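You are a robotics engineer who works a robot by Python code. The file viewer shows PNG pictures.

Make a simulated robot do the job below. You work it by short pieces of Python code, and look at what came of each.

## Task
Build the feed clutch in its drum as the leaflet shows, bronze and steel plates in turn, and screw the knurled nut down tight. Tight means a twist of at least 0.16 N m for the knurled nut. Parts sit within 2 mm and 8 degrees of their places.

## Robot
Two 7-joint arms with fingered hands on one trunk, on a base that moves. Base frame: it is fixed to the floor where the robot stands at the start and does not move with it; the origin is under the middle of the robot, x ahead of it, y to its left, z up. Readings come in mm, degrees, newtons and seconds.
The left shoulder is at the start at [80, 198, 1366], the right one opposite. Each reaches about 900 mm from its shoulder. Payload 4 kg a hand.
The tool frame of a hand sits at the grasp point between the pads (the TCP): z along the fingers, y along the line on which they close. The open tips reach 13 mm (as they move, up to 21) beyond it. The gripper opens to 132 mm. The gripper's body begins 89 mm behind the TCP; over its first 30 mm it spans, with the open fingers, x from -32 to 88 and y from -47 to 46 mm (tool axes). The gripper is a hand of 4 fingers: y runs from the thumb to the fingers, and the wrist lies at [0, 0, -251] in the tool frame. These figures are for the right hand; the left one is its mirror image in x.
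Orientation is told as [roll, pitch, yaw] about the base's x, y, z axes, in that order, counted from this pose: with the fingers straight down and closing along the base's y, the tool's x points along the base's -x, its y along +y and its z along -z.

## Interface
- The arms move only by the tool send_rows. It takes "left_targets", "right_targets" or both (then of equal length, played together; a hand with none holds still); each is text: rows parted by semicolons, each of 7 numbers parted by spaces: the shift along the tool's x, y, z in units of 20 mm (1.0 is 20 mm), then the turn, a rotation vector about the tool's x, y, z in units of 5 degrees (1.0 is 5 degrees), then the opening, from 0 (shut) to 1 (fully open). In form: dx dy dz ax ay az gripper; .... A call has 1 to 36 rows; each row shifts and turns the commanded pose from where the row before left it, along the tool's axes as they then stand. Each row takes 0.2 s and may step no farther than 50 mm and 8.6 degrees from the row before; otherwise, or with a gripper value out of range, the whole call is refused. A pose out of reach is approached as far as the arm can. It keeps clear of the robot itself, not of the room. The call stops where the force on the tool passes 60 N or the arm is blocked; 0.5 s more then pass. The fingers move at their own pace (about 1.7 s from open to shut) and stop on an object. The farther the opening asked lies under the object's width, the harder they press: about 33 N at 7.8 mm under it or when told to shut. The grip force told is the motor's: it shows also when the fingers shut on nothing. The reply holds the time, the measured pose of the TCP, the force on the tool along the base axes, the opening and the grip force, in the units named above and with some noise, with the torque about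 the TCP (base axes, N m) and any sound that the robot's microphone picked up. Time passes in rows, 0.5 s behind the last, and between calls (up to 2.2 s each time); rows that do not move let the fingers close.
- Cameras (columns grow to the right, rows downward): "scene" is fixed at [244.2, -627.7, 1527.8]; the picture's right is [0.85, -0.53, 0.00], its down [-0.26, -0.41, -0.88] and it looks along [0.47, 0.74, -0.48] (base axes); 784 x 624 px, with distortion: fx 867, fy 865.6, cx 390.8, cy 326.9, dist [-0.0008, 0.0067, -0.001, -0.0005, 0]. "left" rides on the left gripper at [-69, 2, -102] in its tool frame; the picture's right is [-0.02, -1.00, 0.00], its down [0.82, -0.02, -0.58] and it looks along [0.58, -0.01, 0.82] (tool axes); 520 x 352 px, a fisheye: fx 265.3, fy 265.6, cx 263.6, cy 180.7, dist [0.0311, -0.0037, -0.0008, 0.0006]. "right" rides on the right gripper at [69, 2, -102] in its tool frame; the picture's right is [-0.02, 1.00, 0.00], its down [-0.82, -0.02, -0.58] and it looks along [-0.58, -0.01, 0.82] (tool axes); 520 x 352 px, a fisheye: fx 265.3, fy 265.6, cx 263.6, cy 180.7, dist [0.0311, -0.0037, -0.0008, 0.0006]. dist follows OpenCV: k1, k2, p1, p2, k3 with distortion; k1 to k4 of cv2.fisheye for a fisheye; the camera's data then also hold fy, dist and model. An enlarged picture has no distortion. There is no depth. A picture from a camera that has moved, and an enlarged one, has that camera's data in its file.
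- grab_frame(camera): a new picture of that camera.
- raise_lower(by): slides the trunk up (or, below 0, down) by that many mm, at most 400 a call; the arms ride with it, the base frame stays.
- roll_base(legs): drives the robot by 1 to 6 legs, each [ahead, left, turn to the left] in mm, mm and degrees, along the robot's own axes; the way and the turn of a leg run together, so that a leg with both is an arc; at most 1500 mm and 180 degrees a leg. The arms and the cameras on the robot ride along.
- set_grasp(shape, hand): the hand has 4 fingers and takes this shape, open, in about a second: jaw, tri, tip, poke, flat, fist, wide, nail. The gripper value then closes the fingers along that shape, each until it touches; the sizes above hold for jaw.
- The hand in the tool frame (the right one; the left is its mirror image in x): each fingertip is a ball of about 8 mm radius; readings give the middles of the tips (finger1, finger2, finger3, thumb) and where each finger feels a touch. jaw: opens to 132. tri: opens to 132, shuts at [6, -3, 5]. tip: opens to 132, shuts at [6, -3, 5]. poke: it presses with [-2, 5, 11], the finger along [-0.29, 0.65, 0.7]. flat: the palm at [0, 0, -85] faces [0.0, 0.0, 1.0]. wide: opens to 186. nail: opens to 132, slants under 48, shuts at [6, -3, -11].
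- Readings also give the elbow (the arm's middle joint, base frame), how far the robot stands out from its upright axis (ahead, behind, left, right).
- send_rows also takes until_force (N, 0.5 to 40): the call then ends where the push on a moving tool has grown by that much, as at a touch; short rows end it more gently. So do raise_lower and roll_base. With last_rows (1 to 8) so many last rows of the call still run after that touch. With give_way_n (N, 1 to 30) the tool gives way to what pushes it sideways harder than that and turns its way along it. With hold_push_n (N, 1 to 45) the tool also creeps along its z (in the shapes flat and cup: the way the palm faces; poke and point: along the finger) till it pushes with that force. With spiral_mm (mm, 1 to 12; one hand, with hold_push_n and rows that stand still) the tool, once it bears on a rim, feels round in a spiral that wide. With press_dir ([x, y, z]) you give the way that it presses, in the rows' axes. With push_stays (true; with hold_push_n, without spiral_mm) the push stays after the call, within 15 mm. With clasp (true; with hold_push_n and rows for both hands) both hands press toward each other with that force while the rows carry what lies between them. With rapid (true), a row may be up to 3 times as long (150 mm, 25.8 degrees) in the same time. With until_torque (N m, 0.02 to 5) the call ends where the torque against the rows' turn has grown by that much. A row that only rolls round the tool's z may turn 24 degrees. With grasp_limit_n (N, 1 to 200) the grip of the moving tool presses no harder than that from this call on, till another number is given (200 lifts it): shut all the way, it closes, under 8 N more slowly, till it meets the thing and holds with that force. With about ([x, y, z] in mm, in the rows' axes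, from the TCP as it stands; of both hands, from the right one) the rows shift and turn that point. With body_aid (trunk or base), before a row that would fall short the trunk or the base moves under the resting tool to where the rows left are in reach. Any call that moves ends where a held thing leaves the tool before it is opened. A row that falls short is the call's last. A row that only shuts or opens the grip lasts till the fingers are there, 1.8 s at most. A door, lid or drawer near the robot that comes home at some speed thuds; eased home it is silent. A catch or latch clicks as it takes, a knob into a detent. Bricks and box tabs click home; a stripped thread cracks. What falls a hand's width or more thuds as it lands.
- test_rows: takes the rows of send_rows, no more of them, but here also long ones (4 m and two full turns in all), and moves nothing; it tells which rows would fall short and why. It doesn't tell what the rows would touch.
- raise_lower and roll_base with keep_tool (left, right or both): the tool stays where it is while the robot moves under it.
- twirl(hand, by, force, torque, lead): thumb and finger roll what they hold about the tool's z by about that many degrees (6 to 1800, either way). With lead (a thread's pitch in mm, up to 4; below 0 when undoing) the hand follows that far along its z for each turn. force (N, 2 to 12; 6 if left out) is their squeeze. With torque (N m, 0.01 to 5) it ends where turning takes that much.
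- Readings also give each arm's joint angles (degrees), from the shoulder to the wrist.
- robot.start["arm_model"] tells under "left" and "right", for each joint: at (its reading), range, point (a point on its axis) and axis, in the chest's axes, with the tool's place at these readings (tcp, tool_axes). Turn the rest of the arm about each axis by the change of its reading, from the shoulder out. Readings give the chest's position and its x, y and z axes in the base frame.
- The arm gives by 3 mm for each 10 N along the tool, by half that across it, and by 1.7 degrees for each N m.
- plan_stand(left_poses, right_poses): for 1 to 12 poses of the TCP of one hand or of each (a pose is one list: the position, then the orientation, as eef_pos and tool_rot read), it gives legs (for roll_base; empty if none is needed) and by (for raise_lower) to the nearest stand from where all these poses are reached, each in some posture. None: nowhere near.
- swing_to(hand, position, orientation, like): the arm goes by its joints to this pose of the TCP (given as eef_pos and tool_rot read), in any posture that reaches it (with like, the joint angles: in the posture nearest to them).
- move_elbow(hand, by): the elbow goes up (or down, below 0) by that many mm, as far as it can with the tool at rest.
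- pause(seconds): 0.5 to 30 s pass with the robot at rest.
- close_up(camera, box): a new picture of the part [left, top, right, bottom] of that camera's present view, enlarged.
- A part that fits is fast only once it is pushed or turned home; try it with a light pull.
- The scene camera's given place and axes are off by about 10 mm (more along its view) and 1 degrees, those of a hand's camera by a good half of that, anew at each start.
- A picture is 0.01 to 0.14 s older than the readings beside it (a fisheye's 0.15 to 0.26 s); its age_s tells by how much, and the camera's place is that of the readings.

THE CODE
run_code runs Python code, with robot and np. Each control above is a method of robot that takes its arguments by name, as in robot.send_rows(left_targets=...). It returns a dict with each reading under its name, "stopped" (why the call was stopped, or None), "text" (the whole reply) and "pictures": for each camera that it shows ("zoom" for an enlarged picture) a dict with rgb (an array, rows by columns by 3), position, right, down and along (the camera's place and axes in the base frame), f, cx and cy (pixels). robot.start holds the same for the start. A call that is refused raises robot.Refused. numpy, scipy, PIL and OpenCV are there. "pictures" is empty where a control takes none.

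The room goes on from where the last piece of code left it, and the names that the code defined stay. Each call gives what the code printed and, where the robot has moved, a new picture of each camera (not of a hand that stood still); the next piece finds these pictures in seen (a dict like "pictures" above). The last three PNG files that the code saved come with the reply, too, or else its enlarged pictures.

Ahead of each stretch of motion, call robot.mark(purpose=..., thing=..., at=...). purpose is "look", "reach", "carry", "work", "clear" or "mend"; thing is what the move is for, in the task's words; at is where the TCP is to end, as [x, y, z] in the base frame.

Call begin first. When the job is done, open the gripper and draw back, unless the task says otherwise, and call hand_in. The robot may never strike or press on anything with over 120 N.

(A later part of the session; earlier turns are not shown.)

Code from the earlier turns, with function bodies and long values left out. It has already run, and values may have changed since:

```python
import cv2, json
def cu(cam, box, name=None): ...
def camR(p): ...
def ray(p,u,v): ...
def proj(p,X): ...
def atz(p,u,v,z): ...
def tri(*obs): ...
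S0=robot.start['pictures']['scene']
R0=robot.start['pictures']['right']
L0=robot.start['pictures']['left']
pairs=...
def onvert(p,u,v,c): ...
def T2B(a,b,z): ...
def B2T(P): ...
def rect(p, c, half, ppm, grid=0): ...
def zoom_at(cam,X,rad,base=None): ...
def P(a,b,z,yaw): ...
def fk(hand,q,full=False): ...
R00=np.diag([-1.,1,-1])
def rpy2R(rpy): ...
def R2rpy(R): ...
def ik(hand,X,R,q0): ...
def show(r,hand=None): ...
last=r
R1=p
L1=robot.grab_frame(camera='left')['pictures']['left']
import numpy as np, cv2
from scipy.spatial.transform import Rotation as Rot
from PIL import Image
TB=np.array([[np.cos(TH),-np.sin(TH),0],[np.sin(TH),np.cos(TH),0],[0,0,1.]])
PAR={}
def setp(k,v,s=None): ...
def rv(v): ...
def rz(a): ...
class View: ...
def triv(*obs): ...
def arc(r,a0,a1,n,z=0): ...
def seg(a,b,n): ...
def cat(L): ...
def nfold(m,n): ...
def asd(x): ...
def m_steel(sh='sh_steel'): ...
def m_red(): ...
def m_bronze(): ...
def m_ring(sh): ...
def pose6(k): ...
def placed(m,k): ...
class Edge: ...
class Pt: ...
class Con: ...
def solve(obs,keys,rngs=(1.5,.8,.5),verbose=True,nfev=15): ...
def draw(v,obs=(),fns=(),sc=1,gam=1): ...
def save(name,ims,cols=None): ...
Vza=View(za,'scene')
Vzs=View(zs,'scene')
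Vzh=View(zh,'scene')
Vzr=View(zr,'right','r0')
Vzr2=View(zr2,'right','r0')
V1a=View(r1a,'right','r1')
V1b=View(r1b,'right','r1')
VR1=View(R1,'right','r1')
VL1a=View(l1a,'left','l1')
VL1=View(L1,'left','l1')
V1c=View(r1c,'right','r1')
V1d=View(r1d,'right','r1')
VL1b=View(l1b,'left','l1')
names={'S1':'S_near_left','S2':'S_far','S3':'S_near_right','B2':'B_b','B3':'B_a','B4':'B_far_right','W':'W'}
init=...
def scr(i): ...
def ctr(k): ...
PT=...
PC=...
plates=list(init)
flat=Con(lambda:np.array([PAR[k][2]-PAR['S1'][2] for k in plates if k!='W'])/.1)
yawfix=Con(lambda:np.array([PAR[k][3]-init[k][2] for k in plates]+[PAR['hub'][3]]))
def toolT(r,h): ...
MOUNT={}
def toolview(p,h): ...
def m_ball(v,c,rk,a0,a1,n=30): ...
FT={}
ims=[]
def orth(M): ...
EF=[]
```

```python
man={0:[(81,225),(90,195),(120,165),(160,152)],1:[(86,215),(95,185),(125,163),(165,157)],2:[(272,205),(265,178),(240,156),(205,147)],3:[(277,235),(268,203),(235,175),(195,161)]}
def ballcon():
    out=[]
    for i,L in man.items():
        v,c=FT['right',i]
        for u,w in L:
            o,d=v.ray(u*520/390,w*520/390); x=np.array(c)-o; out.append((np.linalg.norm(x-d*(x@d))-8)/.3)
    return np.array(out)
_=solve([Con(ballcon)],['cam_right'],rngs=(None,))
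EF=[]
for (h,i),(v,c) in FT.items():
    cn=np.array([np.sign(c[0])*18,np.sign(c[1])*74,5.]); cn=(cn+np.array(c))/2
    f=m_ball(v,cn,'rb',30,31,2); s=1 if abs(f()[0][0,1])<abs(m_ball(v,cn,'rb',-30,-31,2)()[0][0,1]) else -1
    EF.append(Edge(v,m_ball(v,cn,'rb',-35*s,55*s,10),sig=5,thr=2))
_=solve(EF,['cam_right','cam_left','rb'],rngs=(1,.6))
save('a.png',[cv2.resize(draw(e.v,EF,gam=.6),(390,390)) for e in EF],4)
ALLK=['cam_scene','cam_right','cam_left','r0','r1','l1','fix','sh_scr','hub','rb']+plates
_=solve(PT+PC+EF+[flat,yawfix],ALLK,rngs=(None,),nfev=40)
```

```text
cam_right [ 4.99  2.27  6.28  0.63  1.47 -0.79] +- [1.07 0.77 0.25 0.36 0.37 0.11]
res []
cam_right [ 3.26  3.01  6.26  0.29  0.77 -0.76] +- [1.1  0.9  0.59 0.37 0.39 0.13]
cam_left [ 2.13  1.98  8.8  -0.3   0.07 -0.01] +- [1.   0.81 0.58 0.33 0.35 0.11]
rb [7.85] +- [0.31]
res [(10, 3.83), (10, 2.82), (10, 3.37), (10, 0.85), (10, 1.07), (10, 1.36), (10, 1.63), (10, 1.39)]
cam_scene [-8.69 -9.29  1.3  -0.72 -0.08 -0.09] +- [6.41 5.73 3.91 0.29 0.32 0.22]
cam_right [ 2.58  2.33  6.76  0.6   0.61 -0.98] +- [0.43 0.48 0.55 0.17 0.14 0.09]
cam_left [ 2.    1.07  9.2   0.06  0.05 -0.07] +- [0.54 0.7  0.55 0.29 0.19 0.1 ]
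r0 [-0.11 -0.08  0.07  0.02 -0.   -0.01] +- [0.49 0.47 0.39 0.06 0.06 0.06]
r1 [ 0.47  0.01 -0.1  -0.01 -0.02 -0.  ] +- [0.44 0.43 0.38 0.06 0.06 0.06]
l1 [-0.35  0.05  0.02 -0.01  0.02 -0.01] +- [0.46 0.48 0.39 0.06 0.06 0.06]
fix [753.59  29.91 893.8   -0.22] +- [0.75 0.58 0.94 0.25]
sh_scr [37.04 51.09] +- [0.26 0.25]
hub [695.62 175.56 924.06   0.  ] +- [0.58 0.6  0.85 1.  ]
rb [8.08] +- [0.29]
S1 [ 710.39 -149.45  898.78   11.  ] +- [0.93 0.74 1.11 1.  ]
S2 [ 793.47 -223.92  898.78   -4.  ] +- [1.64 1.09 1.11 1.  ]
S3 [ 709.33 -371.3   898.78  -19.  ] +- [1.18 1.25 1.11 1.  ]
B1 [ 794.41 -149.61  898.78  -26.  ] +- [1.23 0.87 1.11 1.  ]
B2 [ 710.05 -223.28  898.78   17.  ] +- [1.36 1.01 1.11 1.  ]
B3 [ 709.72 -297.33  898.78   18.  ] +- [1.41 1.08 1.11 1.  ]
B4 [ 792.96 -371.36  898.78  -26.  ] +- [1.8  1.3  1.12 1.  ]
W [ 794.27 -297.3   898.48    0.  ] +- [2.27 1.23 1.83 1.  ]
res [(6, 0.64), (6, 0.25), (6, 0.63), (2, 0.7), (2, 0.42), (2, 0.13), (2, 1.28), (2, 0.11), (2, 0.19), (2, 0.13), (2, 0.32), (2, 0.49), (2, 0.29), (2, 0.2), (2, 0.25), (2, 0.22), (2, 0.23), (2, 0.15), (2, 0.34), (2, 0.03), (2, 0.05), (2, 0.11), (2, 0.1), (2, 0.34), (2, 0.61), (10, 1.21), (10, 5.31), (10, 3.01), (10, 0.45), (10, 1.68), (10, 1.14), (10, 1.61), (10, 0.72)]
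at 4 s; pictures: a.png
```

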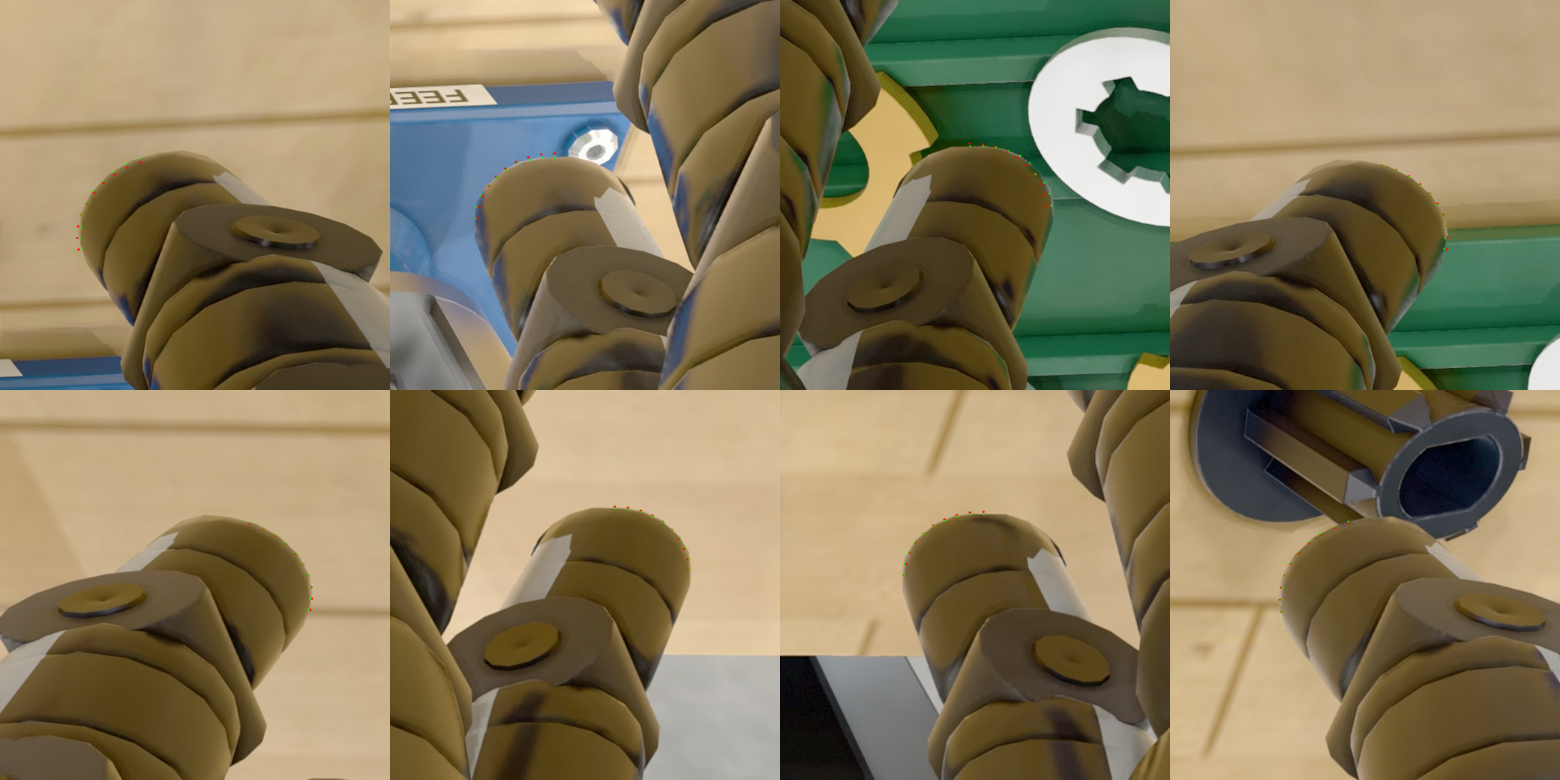

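```python
def zv(cam,X,rad,st=None,base=None):
    b=base or robot.grab_frame(camera=cam)['pictures'][cam]
    vb=View(b,cam,st); X=np.array(X,float)
    pts=np.array([X+rad*np.array(d) for d in [(1,0,0),(-1,0,0),(0,1,0),(0,-1,0),(.7,.7,0),(-.7,.7,0),(.7,-.7,0),(-.7,-.7,0),(0,0,.6),(0,0,-.6)]])
    uv=vb.proj(pts); lo=uv.min(0); hi=uv.max(0); H,W=b['rgb'].shape[:2]
    box=[max(0,int(lo[0])),max(0,int(lo[1])),min(W,int(hi[0])+1),min(H,int(hi[1])+1)]
    return View(cu(cam,box),cam,st)
setp('sh_steel',[23.3,11.5,14.5,6.0]); setp('sh_bronze',[23.6,28.8,14.6,16.4]); setp('sh_washer',[18.5,7.6])
MOD={'S':m_steel,'B':m_bronze,'W':m_ring('sh_washer')}
VP={k:zv('scene',PAR[k][:3],42,base=S0) for k in plates}
EP={k:Edge(VP[k],placed(MOD[k[0]],k),sig=2) for k in plates}
wy=Con(lambda:np.array([PAR['W'][3],PAR['hub'][3]]))
for k in plates:
    z0=PAR[k][2]
    _=solve([EP[k],Con(lambda:np.array([(PAR[k][2]-z0)/.01,PAR['W'][3]]))],[k],rngs=(1.5,1,.6),verbose=False)
E1=[Edge(V1b,placed(m_steel,'S1'),sig=1.5),Edge(V1b,placed(m_bronze,'B1'),sig=1.5),Edge(V1d,placed(m_steel,'S3'),sig=1.5)]
PCr=[p for p in PC if p.v is Vzr]
ALLK+=['sh_steel','sh_bronze','sh_washer']
_=solve(PT+PCr+EF+list(EP.values())+E1+[flat,wy],ALLK,rngs=(.8,.5,.4))
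save('a.png',[draw(VP[k],[EP[k]])[80:550,100:680] for k in ['S1','B1','W','S3']],2)
save('b.png',[draw(V1b,E1,sc=1.5),draw(V1d,E1,sc=1.5)])
```

```text
cam_scene [-12.75  -7.16  -3.5   -0.87  -0.31   0.09] +- [1.87 1.18 2.83 0.05 0.1  0.06]
cam_right [ 2.56  2.53  6.66  0.6   0.65 -1.05] +- [0.22 0.36 0.56 0.09 0.08 0.08]
cam_left [ 1.8   1.28  9.03  0.02 -0.02 -0.1 ] +- [0.51 0.7  0.55 0.29 0.18 0.11]
r0 [-0.1  -0.05  0.17  0.01 -0.02 -0.01] +- [0.48 0.47 0.37 0.06 0.05 0.05]
r1 [ 0.32  0.02 -0.21 -0.02  0.01  0.  ] +- [0.43 0.42 0.37 0.05 0.05 0.06]
l1 [-0.21 -0.    0.03 -0.    0.01 -0.01] +- [0.46 0.48 0.39 0.06 0.06 0.06]
fix [753.99  29.56 894.08  -0.18] +- [0.71 0.54 0.85 0.23]
sh_scr [37.21 51.14] +- [0.24 0.24]
hub [695.83 175.37 924.28  -0.  ] +- [0.56 0.51 0.72 1.  ]
rb [7.98] +- [0.29]
S1 [ 711.35 -149.86  898.92    9.81] +- [0.67 0.55 0.84 0.21]
S2 [ 795.38 -224.33  898.92   -4.23] +- [0.9  0.75 0.85 0.24]
S3 [ 710.48 -372.5   898.9   -18.22] +- [0.87 1.06 0.84 0.22]
B1 [ 795.53 -150.16  898.96  -25.24] +- [0.85 0.61 0.85 0.15]
B2 [ 711.09 -224.01  898.91   16.78] +- [0.73 0.69 0.85 0.15]
B3 [ 710.77 -298.28  898.92   18.76] +- [0.8  0.86 0.85 0.15]
B4 [ 794.72 -372.84  898.92  -27.24] +- [1.01 1.11 0.85 0.15]
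W [ 795.74 -298.22  898.56    0.  ] +- [1.75 1.11 1.52 1.  ]
sh_steel [23.62 11.44 14.39  6.19] +- [0.07 0.05 0.05 0.05]
sh_bronze [23.8  29.02 14.77 16.97] +- [0.08 0.09 0.05 0.07]
sh_washer [18.59  7.76] +- [0.08 0.06]
res [(6, 1.0), (6, 1.01), (6, 0.62), (2, 0.84), (2, 0.39), (2, 0.02), (2, 1.13), (2, 0.29), (2, 0.29), (2, 0.49), (2, 0.27), (2, 0.38), (2, 0.28), (2, 0.03), (10, 0.8), (5, 2.13), (10, 2.24), (10, 0.78), (10, 1.68), (10, 1.04), (8, 1.99), (10, 0.62), (132, 0.21), (132, 0.23), (132, 0.19), (120, 0.2), (120, 0.21), (120, 0.2), (120, 0.23), (87, 0.1), (132, 0.15), (120, 0.15), (132, 0.31)]
at 4 s; pictures: a.png, b.png
```

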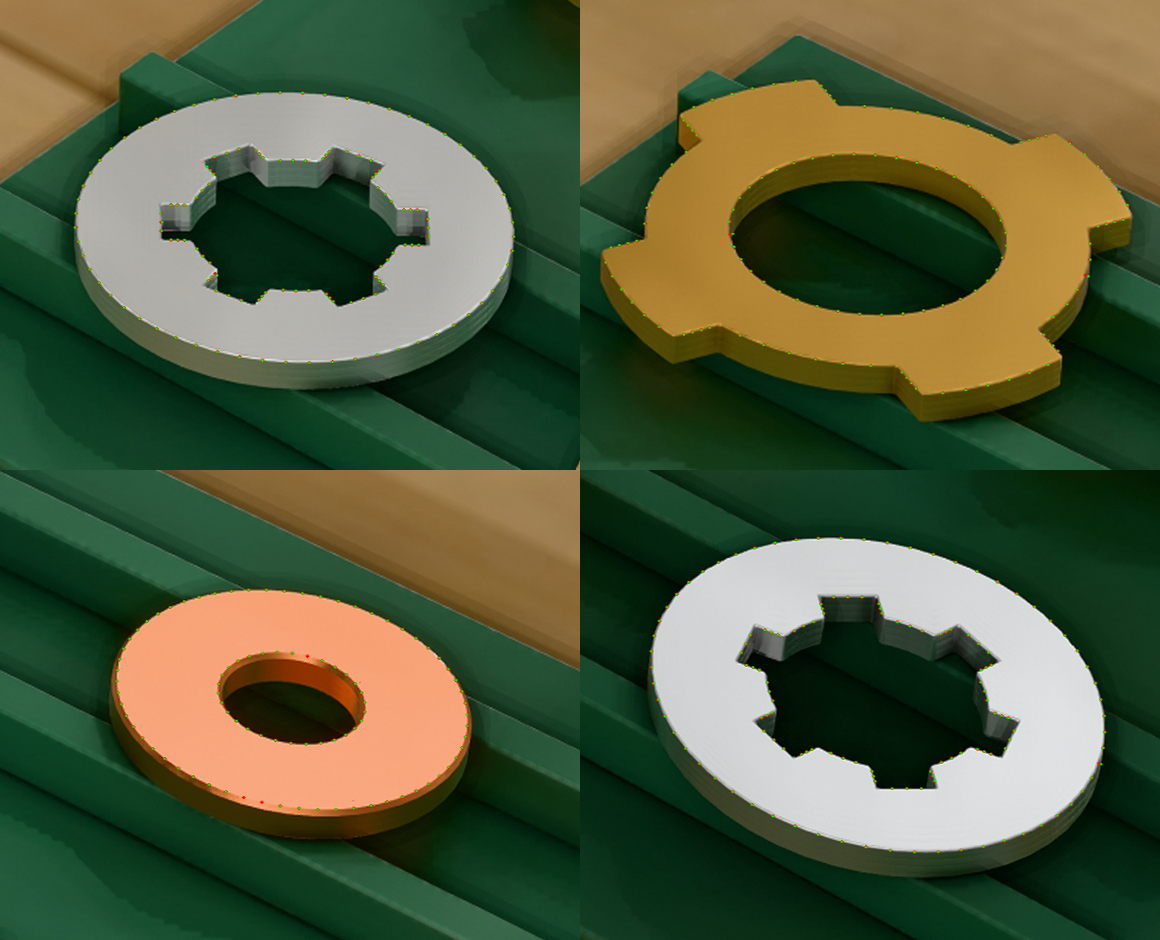

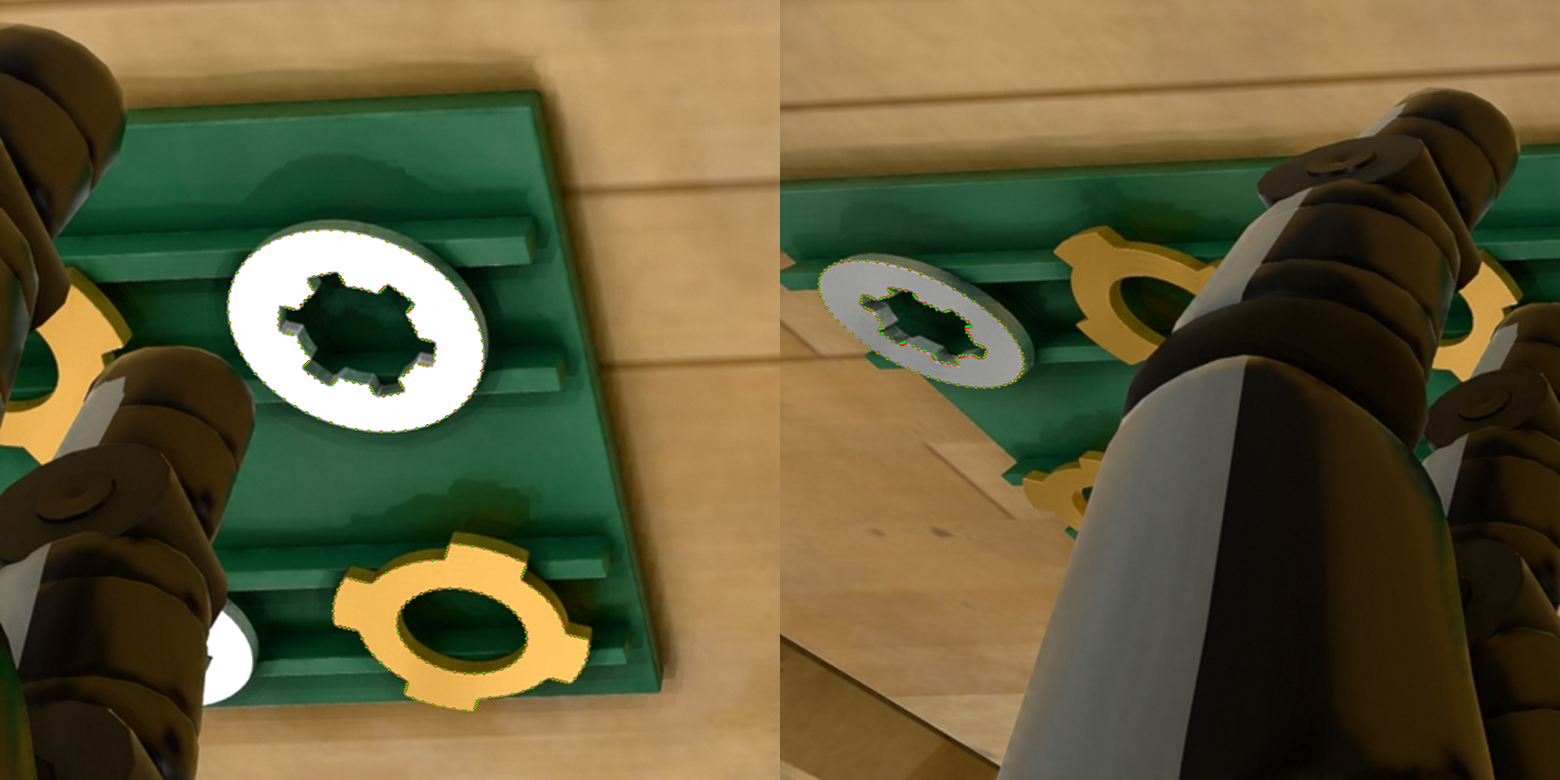

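```python
def Rtool(yaw,tilt=(0,0)): return rv([tilt[0],tilt[1],0])@rz(yaw)@R00   # table frame
def yawof(R): M=R@R00.T; return np.degrees(np.arctan2(M[1,0]-M[0,1],M[0,0]+M[1,1]))
CMD={}
def sync(h,rs,g=None):
    rs=rs if isinstance(rs,list) else [rs]
    T=[toolT(r,h) for r in rs]
    CMD[h]=dict(R=orth(np.mean([t[0] for t in T],0)),p=np.mean([t[1] for t in T],0),g=CMD[h]['g'] if g is None else g)
sync('right',[last,{'right_eef_pos':[637.7,126.4,986.7],'right_tool_rot':[-.1,.1,15.5]}],1.)
sync('left',[last,{'left_eef_pos':[575.5,475.5,988.3],'left_tool_rot':[0,.1,15.5]}],1.)
def plan(h,wps,smooth=1):
    # wps: (pos, yaw or R, grip, mm per row); returns list of (p,R,g)
    c=CMD[h]; P=[(c['p'].copy(),c['R'].copy(),c['g'])]
    for pos,yaw,g,v in wps:
        p0,Ra,g0=P[-1]; pos=p0 if pos is None else np.array(pos,float); Rb=Ra if yaw is None else (Rtool(yaw) if np.isscalar(yaw) else yaw); g=g0 if g is None else g
        w=Rot.from_matrix(Rb@Ra.T).as_rotvec(); n=int(max(1,np.ceil(np.linalg.norm(pos-p0)/v-1e-6),np.ceil(np.degrees(np.linalg.norm(w))/8.4)))
        for i in range(1,n+1): P.append((p0+(pos-p0)*i/n,Rot.from_rotvec(w*i/n).as_matrix()@Ra,g0+(g-g0)*i/n))
    for _ in range(smooth):
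        Q=[P[0]]+P+[P[-1]]; P=[P[0]]+[((a[0]+b[0])/2,orth(a[1]+b[1]),(a[2]+b[2])/2) for a,b in zip(Q[1:-2],Q[2:-1])]+[P[-1]]
    return P[1:]
def torows(h,P):
    p,R=CMD[h]['p'],CMD[h]['R']; rows=[]
    for q,S,g in P:
        d=R.T@(q-p)/20; w=np.degrees(Rot.from_matrix(R.T@S).as_rotvec())/5
        rows.append(' '.join('%.4f'%x for x in [*d,*w,min(1,max(0,g))])); p,R=q,S
    return '; '.join(rows)
LOG=[]
def run(PP,test=False,**kw):
    n=max(len(P) for P in PP.values()); PP={h:P+[P[-1]]*(n-len(P)) for h,P in PP.items()}
    a={h+'_targets':torows(h,P) for h,P in PP.items()}
    if test: r=robot.test_rows(**a); print(n,'rows:',r['text']); return r
    r=robot.send_rows(**a,**kw); LOG.append(r)
    global last; last=r
    for h,P in PP.items():
        CMD[h]=dict(p=P[-1][0].copy(),R=P[-1][1].copy(),g=P[-1][2])
        R,t=toolT(r,h); print(h,'n',n,'t',r['t'],'T',t,'yaw %.2f'%yawof(R),'err',t-CMD[h]['p'],'tilt',np.degrees(R[:2,2]),'F',np.array(r[h+'_contact_force'])@TB,'M',np.array(r[h+'_moment'])@TB,'w',r[h+'_gripper_width'],'g',r[h+'_grasp_force'])
        print('   tips',r[h+'_fingertips'])
    if r.get('stopped'): print('STOPPED:',r['stopped'])
    known=('t:','left_eef','right_eef','left_tool','right_tool','left_contact','right_contact','left_moment','right_moment','left_grip','right_grip','left_grasp','right_grasp','left_shape','right_shape','left_fingertips','right_fingertips','left_joint','right_joint','left_elbow','right_elbow','trunk','robot x','stands','chest')
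    for l in r['text'].split('\n'):
        if not l.startswith(known): print('   >',l)
    return r
def go(h,wps,smooth=1,hold=0,**kw):
    P=plan(h,wps,smooth); return run({h:P+[P[-1]]*hold},**kw)
def mark(purpose,thing,p): robot.mark(purpose=purpose,thing=thing,at=[round(float(x),1) for x in TB@np.array(p,float)])
w=[([796,-305,960],90,.37,40),([796,-305,938],90,.37,15)]
go('right',w,test=True)
mark('reach','copper washer',w[-1][0])
r=go('right',w,hold=1)
print(r['right_joint angles'])
```

```text
14 rows: every row is in reach
right fingertips at the last pose, as now bent (base frame): [[783.0, -111.0, 934.0], [773.0, -77.0, 934.0], [915.0, -36.0, 934.0], [925.0, -70.0, 934.0]]
right n 15 t 8.0 T [ 797.34 -304.57  939.4 ] yaw 90.00 err [1.34 0.43 1.4 ] tilt [0.2 0.2] F [ 0.23 -0.27  0.1 ] M [ 0.02 -0.05  0.01] w 48.4 g 0.0
   tips [[17.8, 31.9, 5.2], [-17.5, 31.6, 4.6], [-18.3, -32.1, 5.6], [17.9, -31.9, 4.8]]
   > right joints allow a turn about the tool's z of: [330.0, -40.0]
[18.0, 7.4, 40.3, 63.2, 57.0, -143.7, -141.6]
at 8 s; pictures: scene, right
```

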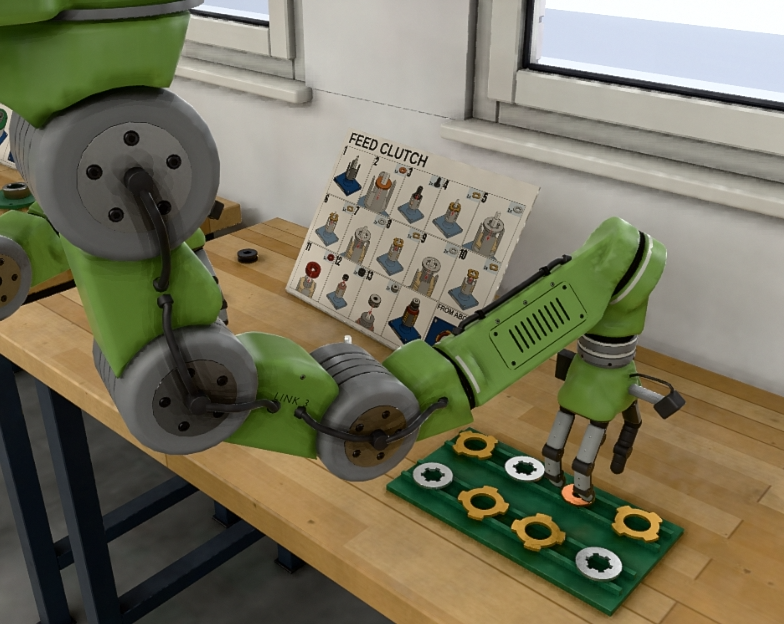

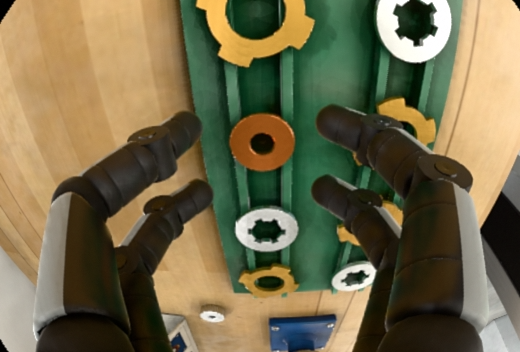

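```python
R2=robot.grab_frame(camera='right')['pictures']['right']
V2=View(R2,'right','r2')
V2w=zv('right',PAR['W'][:3],42,'r2',R2); V2s=zv('right',PAR['S2'][:3],45,'r2',R2); V2b=zv('right',PAR['B4'][:3],40,'r2',R2); V2s3=zv('right',PAR['S3'][:3],35,'r2',R2)
V2f=View(cu('right',[180,240,400,352]),'right','r2')
E2=[Edge(V2w,placed(MOD['W'],'W')),Edge(V2s,placed(m_steel,'S2')),Edge(V2b,placed(m_bronze,'B4')),Edge(V2s3,placed(m_steel,'S3')),Edge(V2f,placed(m_bronze,'B1')),Edge(V2f,placed(m_steel,'S1'))]
_=solve(E2[1:],['r2'],rngs=(2.5,1.5,.8))
ALLK+=['r2']
OBS=PT+PCr+EF+list(EP.values())+E1+E2+[flat,wy]
_=solve(OBS,ALLK,rngs=(.8,.5,.4))
save('a.png',[draw(v,E2) for v in (V2w,V2s,V2b,V2f)],2)
```

```text
r2 [ 0.6  -3.39  0.83  0.14  0.01  0.02] +- [0.14 0.12 0.1  0.04 0.05 0.02]
res [(68, 1.33), (46, 2.83), (51, 2.2), (64, 0.89), (66, 1.09)]
cam_scene [-11.15  -6.04   4.48  -0.91  -0.15   0.17] +- [1.43 1.   1.59 0.04 0.08 0.04]
cam_right [ 2.47  1.94  6.7   0.81  0.51 -0.92] +- [0.2  0.33 0.56 0.06 0.06 0.06]
cam_left [ 1.53  0.81  9.2   0.27 -0.09 -0.22] +- [0.51 0.7  0.56 0.3  0.17 0.11]
r0 [ 0.05  0.12 -0.17  0.02  0.03  0.01] +- [0.47 0.45 0.36 0.06 0.05 0.05]
r1 [ 0.42  0.38 -0.54 -0.04  0.13 -0.03] +- [0.37 0.4  0.3  0.05 0.05 0.04]
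l1 [-0.49 -0.02  0.07 -0.01  0.02 -0.02] +- [0.45 0.47 0.39 0.06 0.06 0.06]
fix [752.8   29.95 894.76  -0.04] +- [0.59 0.5  0.77 0.22]
sh_scr [37.01 50.82] +- [0.23 0.22]
hub [694.93 175.28 924.38   0.  ] +- [0.52 0.5  0.7  1.  ]
rb [8.05] +- [0.3]
S1 [ 710.67 -148.47  899.8     9.95] +- [0.36 0.35 0.67 0.2 ]
S2 [ 794.21 -222.09  899.84   -4.07] +- [0.42 0.39 0.67 0.21]
S3 [ 710.33 -369.4   899.81  -18.  ] +- [0.47 0.48 0.67 0.19]
B1 [ 794.21 -148.52  899.86  -25.08] +- [0.41 0.37 0.68 0.13]
B2 [ 710.6  -222.05  899.79   16.95] +- [0.39 0.37 0.68 0.13]
B3 [ 710.46 -295.75  899.8    18.93] +- [0.43 0.41 0.68 0.13]
B4 [ 793.89 -369.47  899.84  -27.1 ] +- [0.48 0.51 0.68 0.13]
W [ 794.42 -295.58  899.76   -0.  ] +- [0.44 0.44 0.68 1.  ]
sh_steel [23.43 11.33 14.25  6.13] +- [0.04 0.04 0.04 0.05]
sh_bronze [23.61 28.8  14.65 16.85] +- [0.05 0.05 0.03 0.05]
sh_washer [18.41  7.68] +- [0.04 0.05]
r2 [ 0.04 -0.5   0.63  0.17  0.04  0.03] +- [0.44 0.45 0.3  0.05 0.05 0.04]
res [(6, 1.11), (6, 1.16), (6, 0.53), (2, 1.77), (2, 0.93), (2, 0.2), (2, 0.89), (2, 0.09), (2, 0.55), (2, 0.37), (2, 0.16), (2, 0.07), (2, 0.5), (2, 0.29), (10, 1.72), (6, 2.38), (8, 3.28), (10, 0.48), (10, 1.96), (10, 0.94), (6, 1.67), (10, 0.47), (132, 0.26), (132, 0.24), (132, 0.25), (120, 0.27), (120, 0.2), (120, 0.22), (120, 0.24), (88, 0.18), (132, 0.16), (120, 0.21), (132, 0.31), (42, 0.8), (64, 0.48), (37, 1.34), (39, 1.33), (64, 0.55), (64, 0.72)]
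at 8 s; pictures: a.png
```

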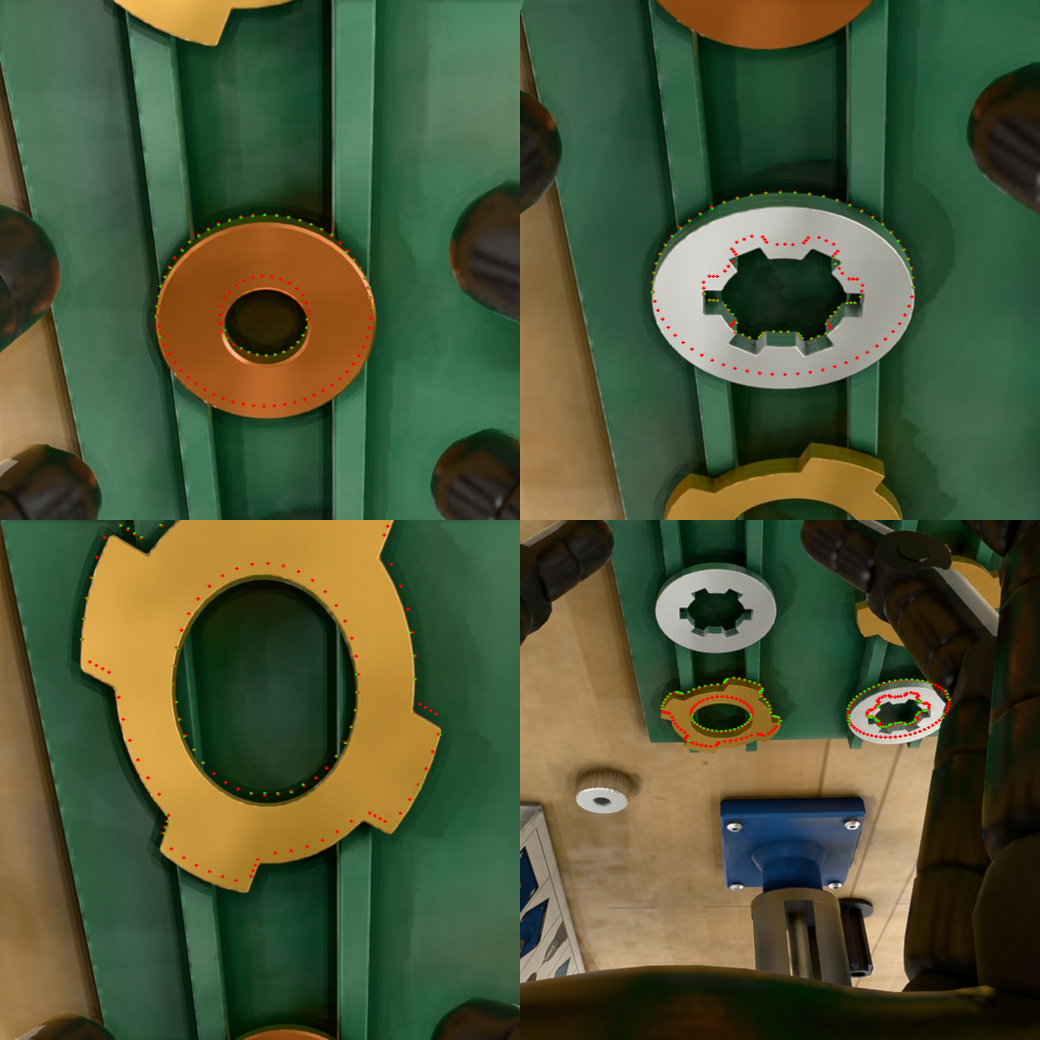

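```python
P2=[Pt(V2f,scr([2,1,3,0]),[(214,307),(333,306),(217,367),(311,366)],1.5)]
seed=[Pt(V2w,ctr('W'),(266,326)),Pt(V2s,ctr('S2'),(263,302)),Pt(V2b,ctr('B4'),(265,172)),Pt(V2f,ctr('B1'),(202,197)),Pt(V2f,ctr('S1'),(379,194))]
OB0=PT+PCr+EF+list(EP.values())+E1+[flat,wy]
_=solve(OB0+P2+seed,ALLK,rngs=(None,),verbose=False)
OBS=OB0+P2+E2
_=solve(OBS,ALLK,rngs=(.8,.5,.4))
save('a.png',[draw(v,E2+P2) for v in (V2w,V2s,V2b,V2f)],2)
```

```text
cam_scene [-11.97  -7.64   5.66  -0.85  -0.17   0.2 ] +- [1.33 0.92 1.56 0.04 0.08 0.04]
cam_right [ 2.56  2.18  6.95  0.67  0.49 -0.86] +- [0.19 0.33 0.58 0.05 0.06 0.06]
cam_left [ 1.39  0.75  9.31  0.29 -0.13 -0.24] +- [0.5  0.7  0.56 0.29 0.17 0.11]
r0 [ 0.31  0.12  0.26  0.   -0.06  0.01] +- [0.47 0.45 0.36 0.06 0.05 0.05]
r1 [ 0.32  0.45 -0.12 -0.03  0.04 -0.03] +- [0.37 0.39 0.29 0.05 0.05 0.04]
l1 [-0.57  0.02  0.09 -0.01  0.03 -0.02] +- [0.44 0.47 0.39 0.06 0.06 0.06]
fix [752.66  30.26 895.09  -0.1 ] +- [0.52 0.49 0.73 0.2 ]
sh_scr [36.87 50.79] +- [0.2  0.22]
hub [694.85 175.5  924.62   0.  ] +- [0.51 0.5  0.7  1.  ]
rb [8.11] +- [0.3]
S1 [ 710.52 -147.99  900.47   10.  ] +- [0.36 0.34 0.67 0.2 ]
S2 [ 793.99 -221.53  900.54   -4.01] +- [0.41 0.39 0.67 0.18]
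S3 [ 710.5  -368.53  900.44  -18.01] +- [0.46 0.48 0.67 0.15]
B1 [ 793.99 -148.    900.48  -25.04] +- [0.4  0.36 0.68 0.13]
B2 [ 710.55 -221.42  900.46   16.97] +- [0.39 0.36 0.68 0.13]
B3 [ 710.5  -295.    900.47   18.95] +- [0.42 0.41 0.68 0.13]
B4 [ 794.05 -368.59  900.43  -27.02] +- [0.48 0.51 0.67 0.11]
W [ 794.02 -295.08  900.25   -0.  ] +- [0.43 0.44 0.67 1.  ]
sh_steel [23.38 11.35 14.26  6.17] +- [0.04 0.03 0.03 0.04]
sh_bronze [23.59 28.76 14.63 16.84] +- [0.04 0.05 0.03 0.05]
sh_washer [18.87  7.18] +- [0.04 0.04]
r2 [-0.05 -0.62 -0.24 -0.01  0.04  0.03] +- [0.43 0.45 0.29 0.05 0.05 0.04]
res [(6, 0.83), (6, 1.19), (6, 0.46), (2, 1.6), (2, 1.07), (2, 0.32), (2, 0.92), (2, 0.32), (2, 0.23), (2, 0.75), (2, 0.27), (2, 0.44), (2, 0.23), (2, 0.06), (10, 1.46), (6, 2.6), (5, 1.77), (10, 0.73), (10, 1.92), (10, 1.01), (6, 1.86), (10, 0.49), (132, 0.23), (132, 0.19), (132, 0.2), (120, 0.19), (120, 0.21), (120, 0.21), (120, 0.25), (83, 0.47), (132, 0.21), (120, 0.13), (132, 0.35), (8, 0.59), (90, 0.18), (132, 0.19), (100, 0.27), (132, 0.5), (120, 0.21), (122, 0.16)]
at 8 s; pictures: a.png
```

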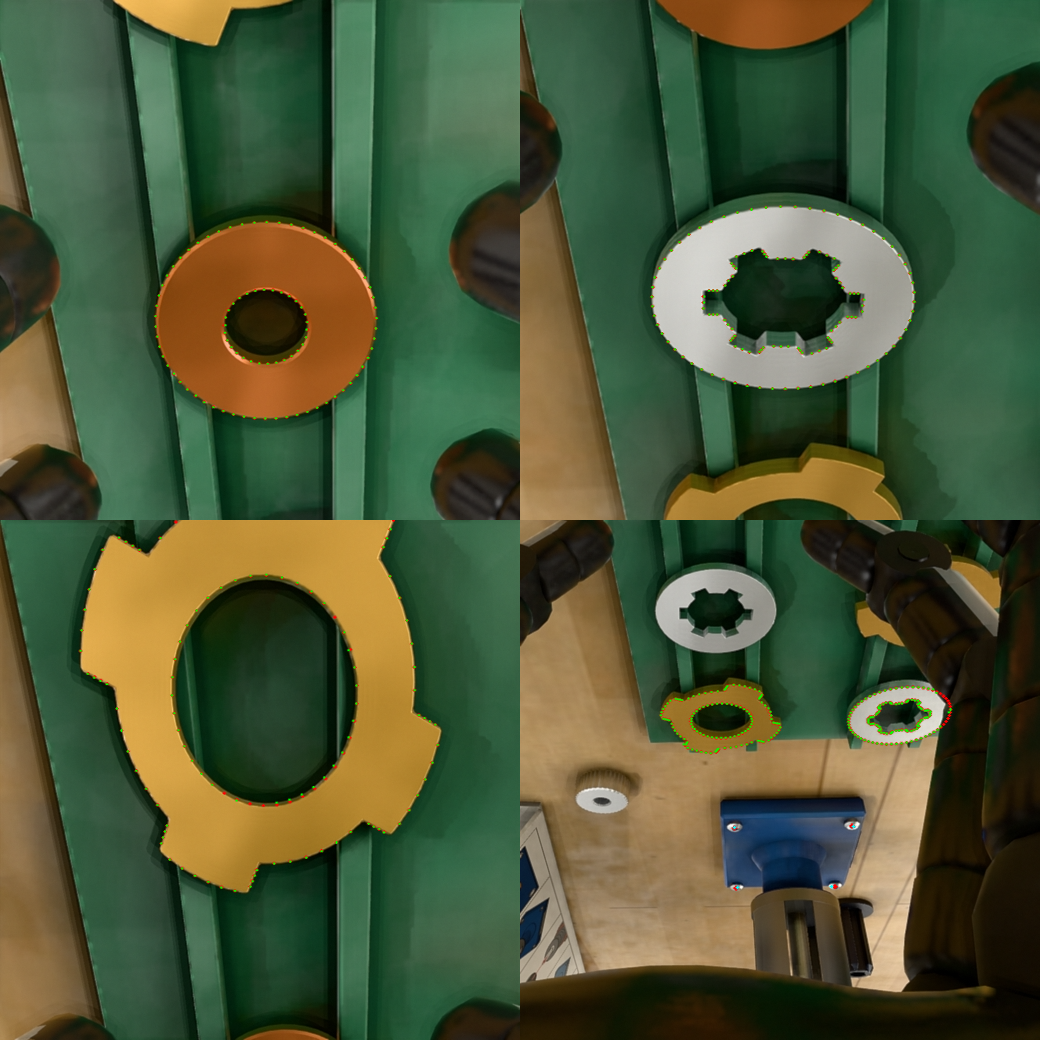

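```python
zt=PAR['S2'][2]
setp('th',[4.0])
e=Edge(V2s,placed(lambda:arc(PAR['sh_steel'][0],-150,-30,20,-PAR['th'][0]),'S2')); _=solve([e],['th'],rngs=(.8,.5))
th=PAR['th'][0]
for uv in [(134,100),(174,100),(335,100),(373,100),(186,470),(215,470),(333,470),(364,470)]: print('rail top',V2w.atz(*uv,zt-th)[0]-PAR['W'][0])
# rail end by B1 in scene view of S1, and r1b
for z in (zt-th,): 
    print([V1b.atz(*uv,z) for uv in [(354,146),(355,170)]])
save('a.png',[draw(VP['S1'])[60:360,60:400].repeat(3,0).repeat(3,1)])
save('b.png',[V2w.rect([794,-295,zt-th],(35,45),10,5)])
```

```text
th [3.51] +- [0.1]
res [(20, 0.16)]
rail top 18.1068957447643
rail top 12.093290776462027
rail top -12.107966428495502
rail top -17.81924602346112
rail top 17.148047037828746
rail top 11.450719465391558
rail top -11.72830375324827
rail top -17.816854530649493
[array([ 688.93, -111.2 ,  897.03]), array([ 696.46, -112.47,  897.03])]
at 8 s; pictures: a.png, b.png
```

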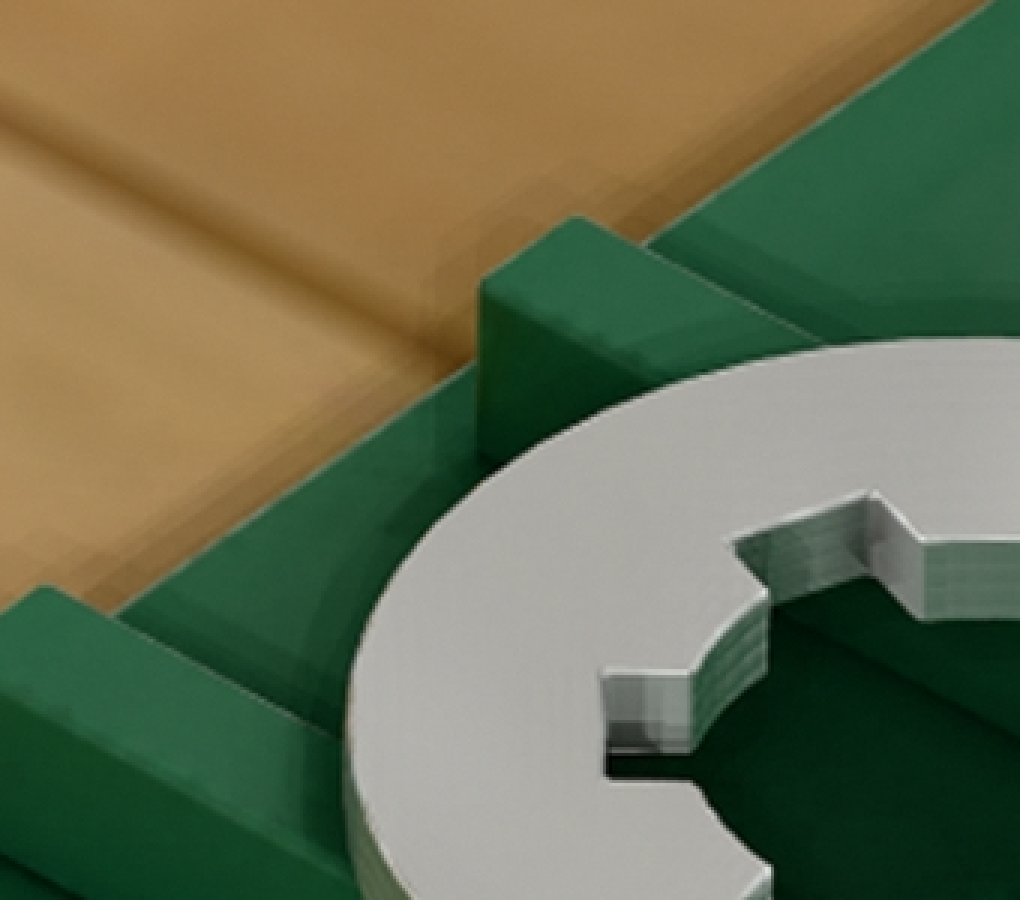

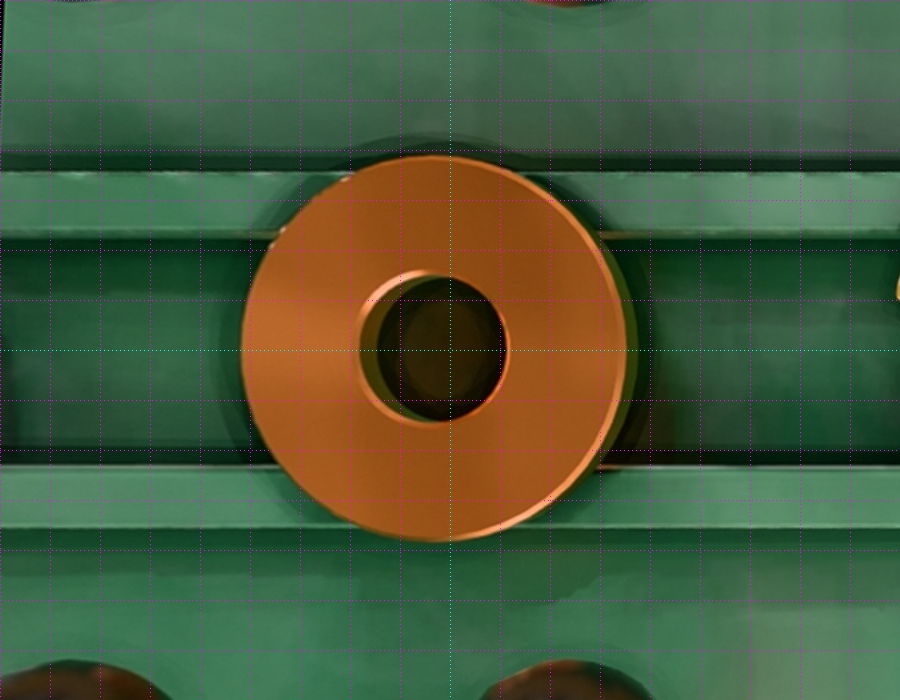

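```python
import os,glob
fs=sorted(glob.glob('/workdir/runs/start0/*')); print([os.path.basename(f) for f in fs][:40])
f=[x for x in fs if 'zoom' in x][10]; im=Image.open(f); print(f,im.info)
```

```text
['a.png', 'b.png', 'ba.py', 'c.png', 'leaf.png', 'leaf1.png', 'leaf2.png', 'leaf3.png', 'now.json', 'pics', 'printed.txt']
Traceback (most recent call last):
  File "code23", line 4, in <module>
    f=[x for x in fs if 'zoom' in x][10]; im=Image.open(f); print(f,im.info)
      ~~~~~~~~~~~~~~~~~~~~~~~~~~~~~~^^^^
IndexError: list index out of range
at 8 s; pictures: none, as the robot has not moved
```

```python
fs=sorted(glob.glob('/workdir/runs/start0/pics/*')); print([os.path.basename(f) for f in fs][:30])
f=[x for x in fs if 'zoom' in x and x.endswith('png')][10]; im=Image.open(f); print(f,im.info)
```

```text
['000_left.json', '000_left.png', '000_right.json', '000_right.png', '000_scene.json', '000_scene.png', '001_left.json', '001_left.png', '001_right.json', '001_right.png', '001_scene.json', '001_scene.png', '002_zoom.json', '002_zoom.png', '003_zoom.json', '003_zoom.png', '004_zoom.json', '004_zoom.png', '005_zoom.json', '005_zoom.png', '006_zoom.json', '006_zoom.png', '007_zoom.json', '007_zoom.png', '008_zoom.json', '008_zoom.png', '009_zoom.json', '009_zoom.png', '010_zoom.json', '010_zoom.png']
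/workdir/runs/start0/pics/012_zoom.png {}
at 8 s; pictures: none, as the robot has not moved
```

```python
def loadpic(n):
    d=json.load(open('/workdir/runs/start0/pics/%s.json'%n)); d['rgb']=np.array(Image.open('/workdir/runs/start0/pics/%s.png'%n).convert('RGB')); return d
zd=loadpic('012_zoom'); print({k:v for k,v in zd.items() if k!='rgb'})
Vzd=View(zd,'scene')
V2d=View(cu('right',[275,325,335,352]),'right','r2')
c=PAR['fix'][:3]
def onv(v,u,w,c=None,off=0):
    c=PAR['fix'][:3] if c is None else c
    o,d=v.ray(u,w); dh=d[:2]/np.linalg.norm(d[:2]); t=(np.dot(c[:2]-o[:2],dh)+off)/np.linalg.norm(d[:2]); X=o+t*d
    return np.array([(X[:2]-c[:2])@[dh[1],-dh[0]],X[2]])
for n,uv,off in [('tip c',(366,70),0),('tip L',(333,70),0),('tip R',(399,70),0),('thr L',(328,120),0),('thr R',(408,120),0),('shaft L',(314,300),0),('shaft R',(429,300),0),('drum L',(147,400),0),('drum R',(602,400),0),('front prong top',(376,446),-28),('fp L',(272,520),-25),('fp R',(483,520),-25),('fp chamf',(271,465),-25),('shoulder',(385,203),-7),('shoulder top',(385,186),-5)]: print(n,onv(Vzd,*uv,off=off))
for n,uv,off in [('drum bottom',(386,382),-28),('floor',(386,359),-28),('L',(281,320),0),('R',(490,320),0)]: print(n,onv(Vza,*uv,off=off))
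hc=PAR['hub'][:3]
for n,uv,off in [('top',(362,129),0),('core L',(267,135),0),('core R',(460,125),0),('fl L',(184,452),0),('fl R',(594,425),0),('fl top',(395,541),-22.5),('fl bot',(397,567),-22.5),('spl L',(324,221),-13.7),('spl R',(374,219),-13.7)]: print(n,onv(Vzh,*uv,c=hc,off=off))
save('a.png',[draw(Vzd),draw(V2d)])
save('b.png',[draw(V1a,sc=2,gam=.7)])
```

```text
{'position': [244.2, -627.7, 1527.8], 'right': [0.8451, -0.5346, 0.0], 'down': [-0.2563, -0.4051, -0.8776], 'along': [0.4691, 0.7417, -0.4794], 'f': 9083.3, 'cx': 819.5, 'cy': -32.6, 'age_s': 0.025}
tip c [   0.02 1004.25]
tip L [  -3.99 1004.36]
tip R [   4.04 1004.16]
thr L [ -4.75 997.44]
thr R [  5.02 997.19]
shaft L [ -7.   972.16]
shaft R [  7.19 971.78]
drum L [-27.97 958.86]
drum R [ 28.46 957.33]
front prong top [  0.27 967.65]
fp L [-12.92 955.83]
fp R [ 13.45 955.11]
fp chamf [-12.85 963.63]
shoulder [  2.   989.55]
shoulder top [  2.05 990.81]
drum bottom [ -0.22 920.39]
floor [ -0.09 927.66]
L [-28.45 923.75]
R [ 28.55 922.07]
top [  0.31 924.65]
core L [-10.34 925.07]
core R [ 11.31 924.06]
fl L [-22.98 884.32]
fl R [ 23.81 882.59]
fl top [ -0.   883.38]
fl bot [ -0.03 879.88]
spl L [ -4.85 921.14]
spl R [  0.78 920.77]
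at 8 s; pictures: a.png, b.png
```

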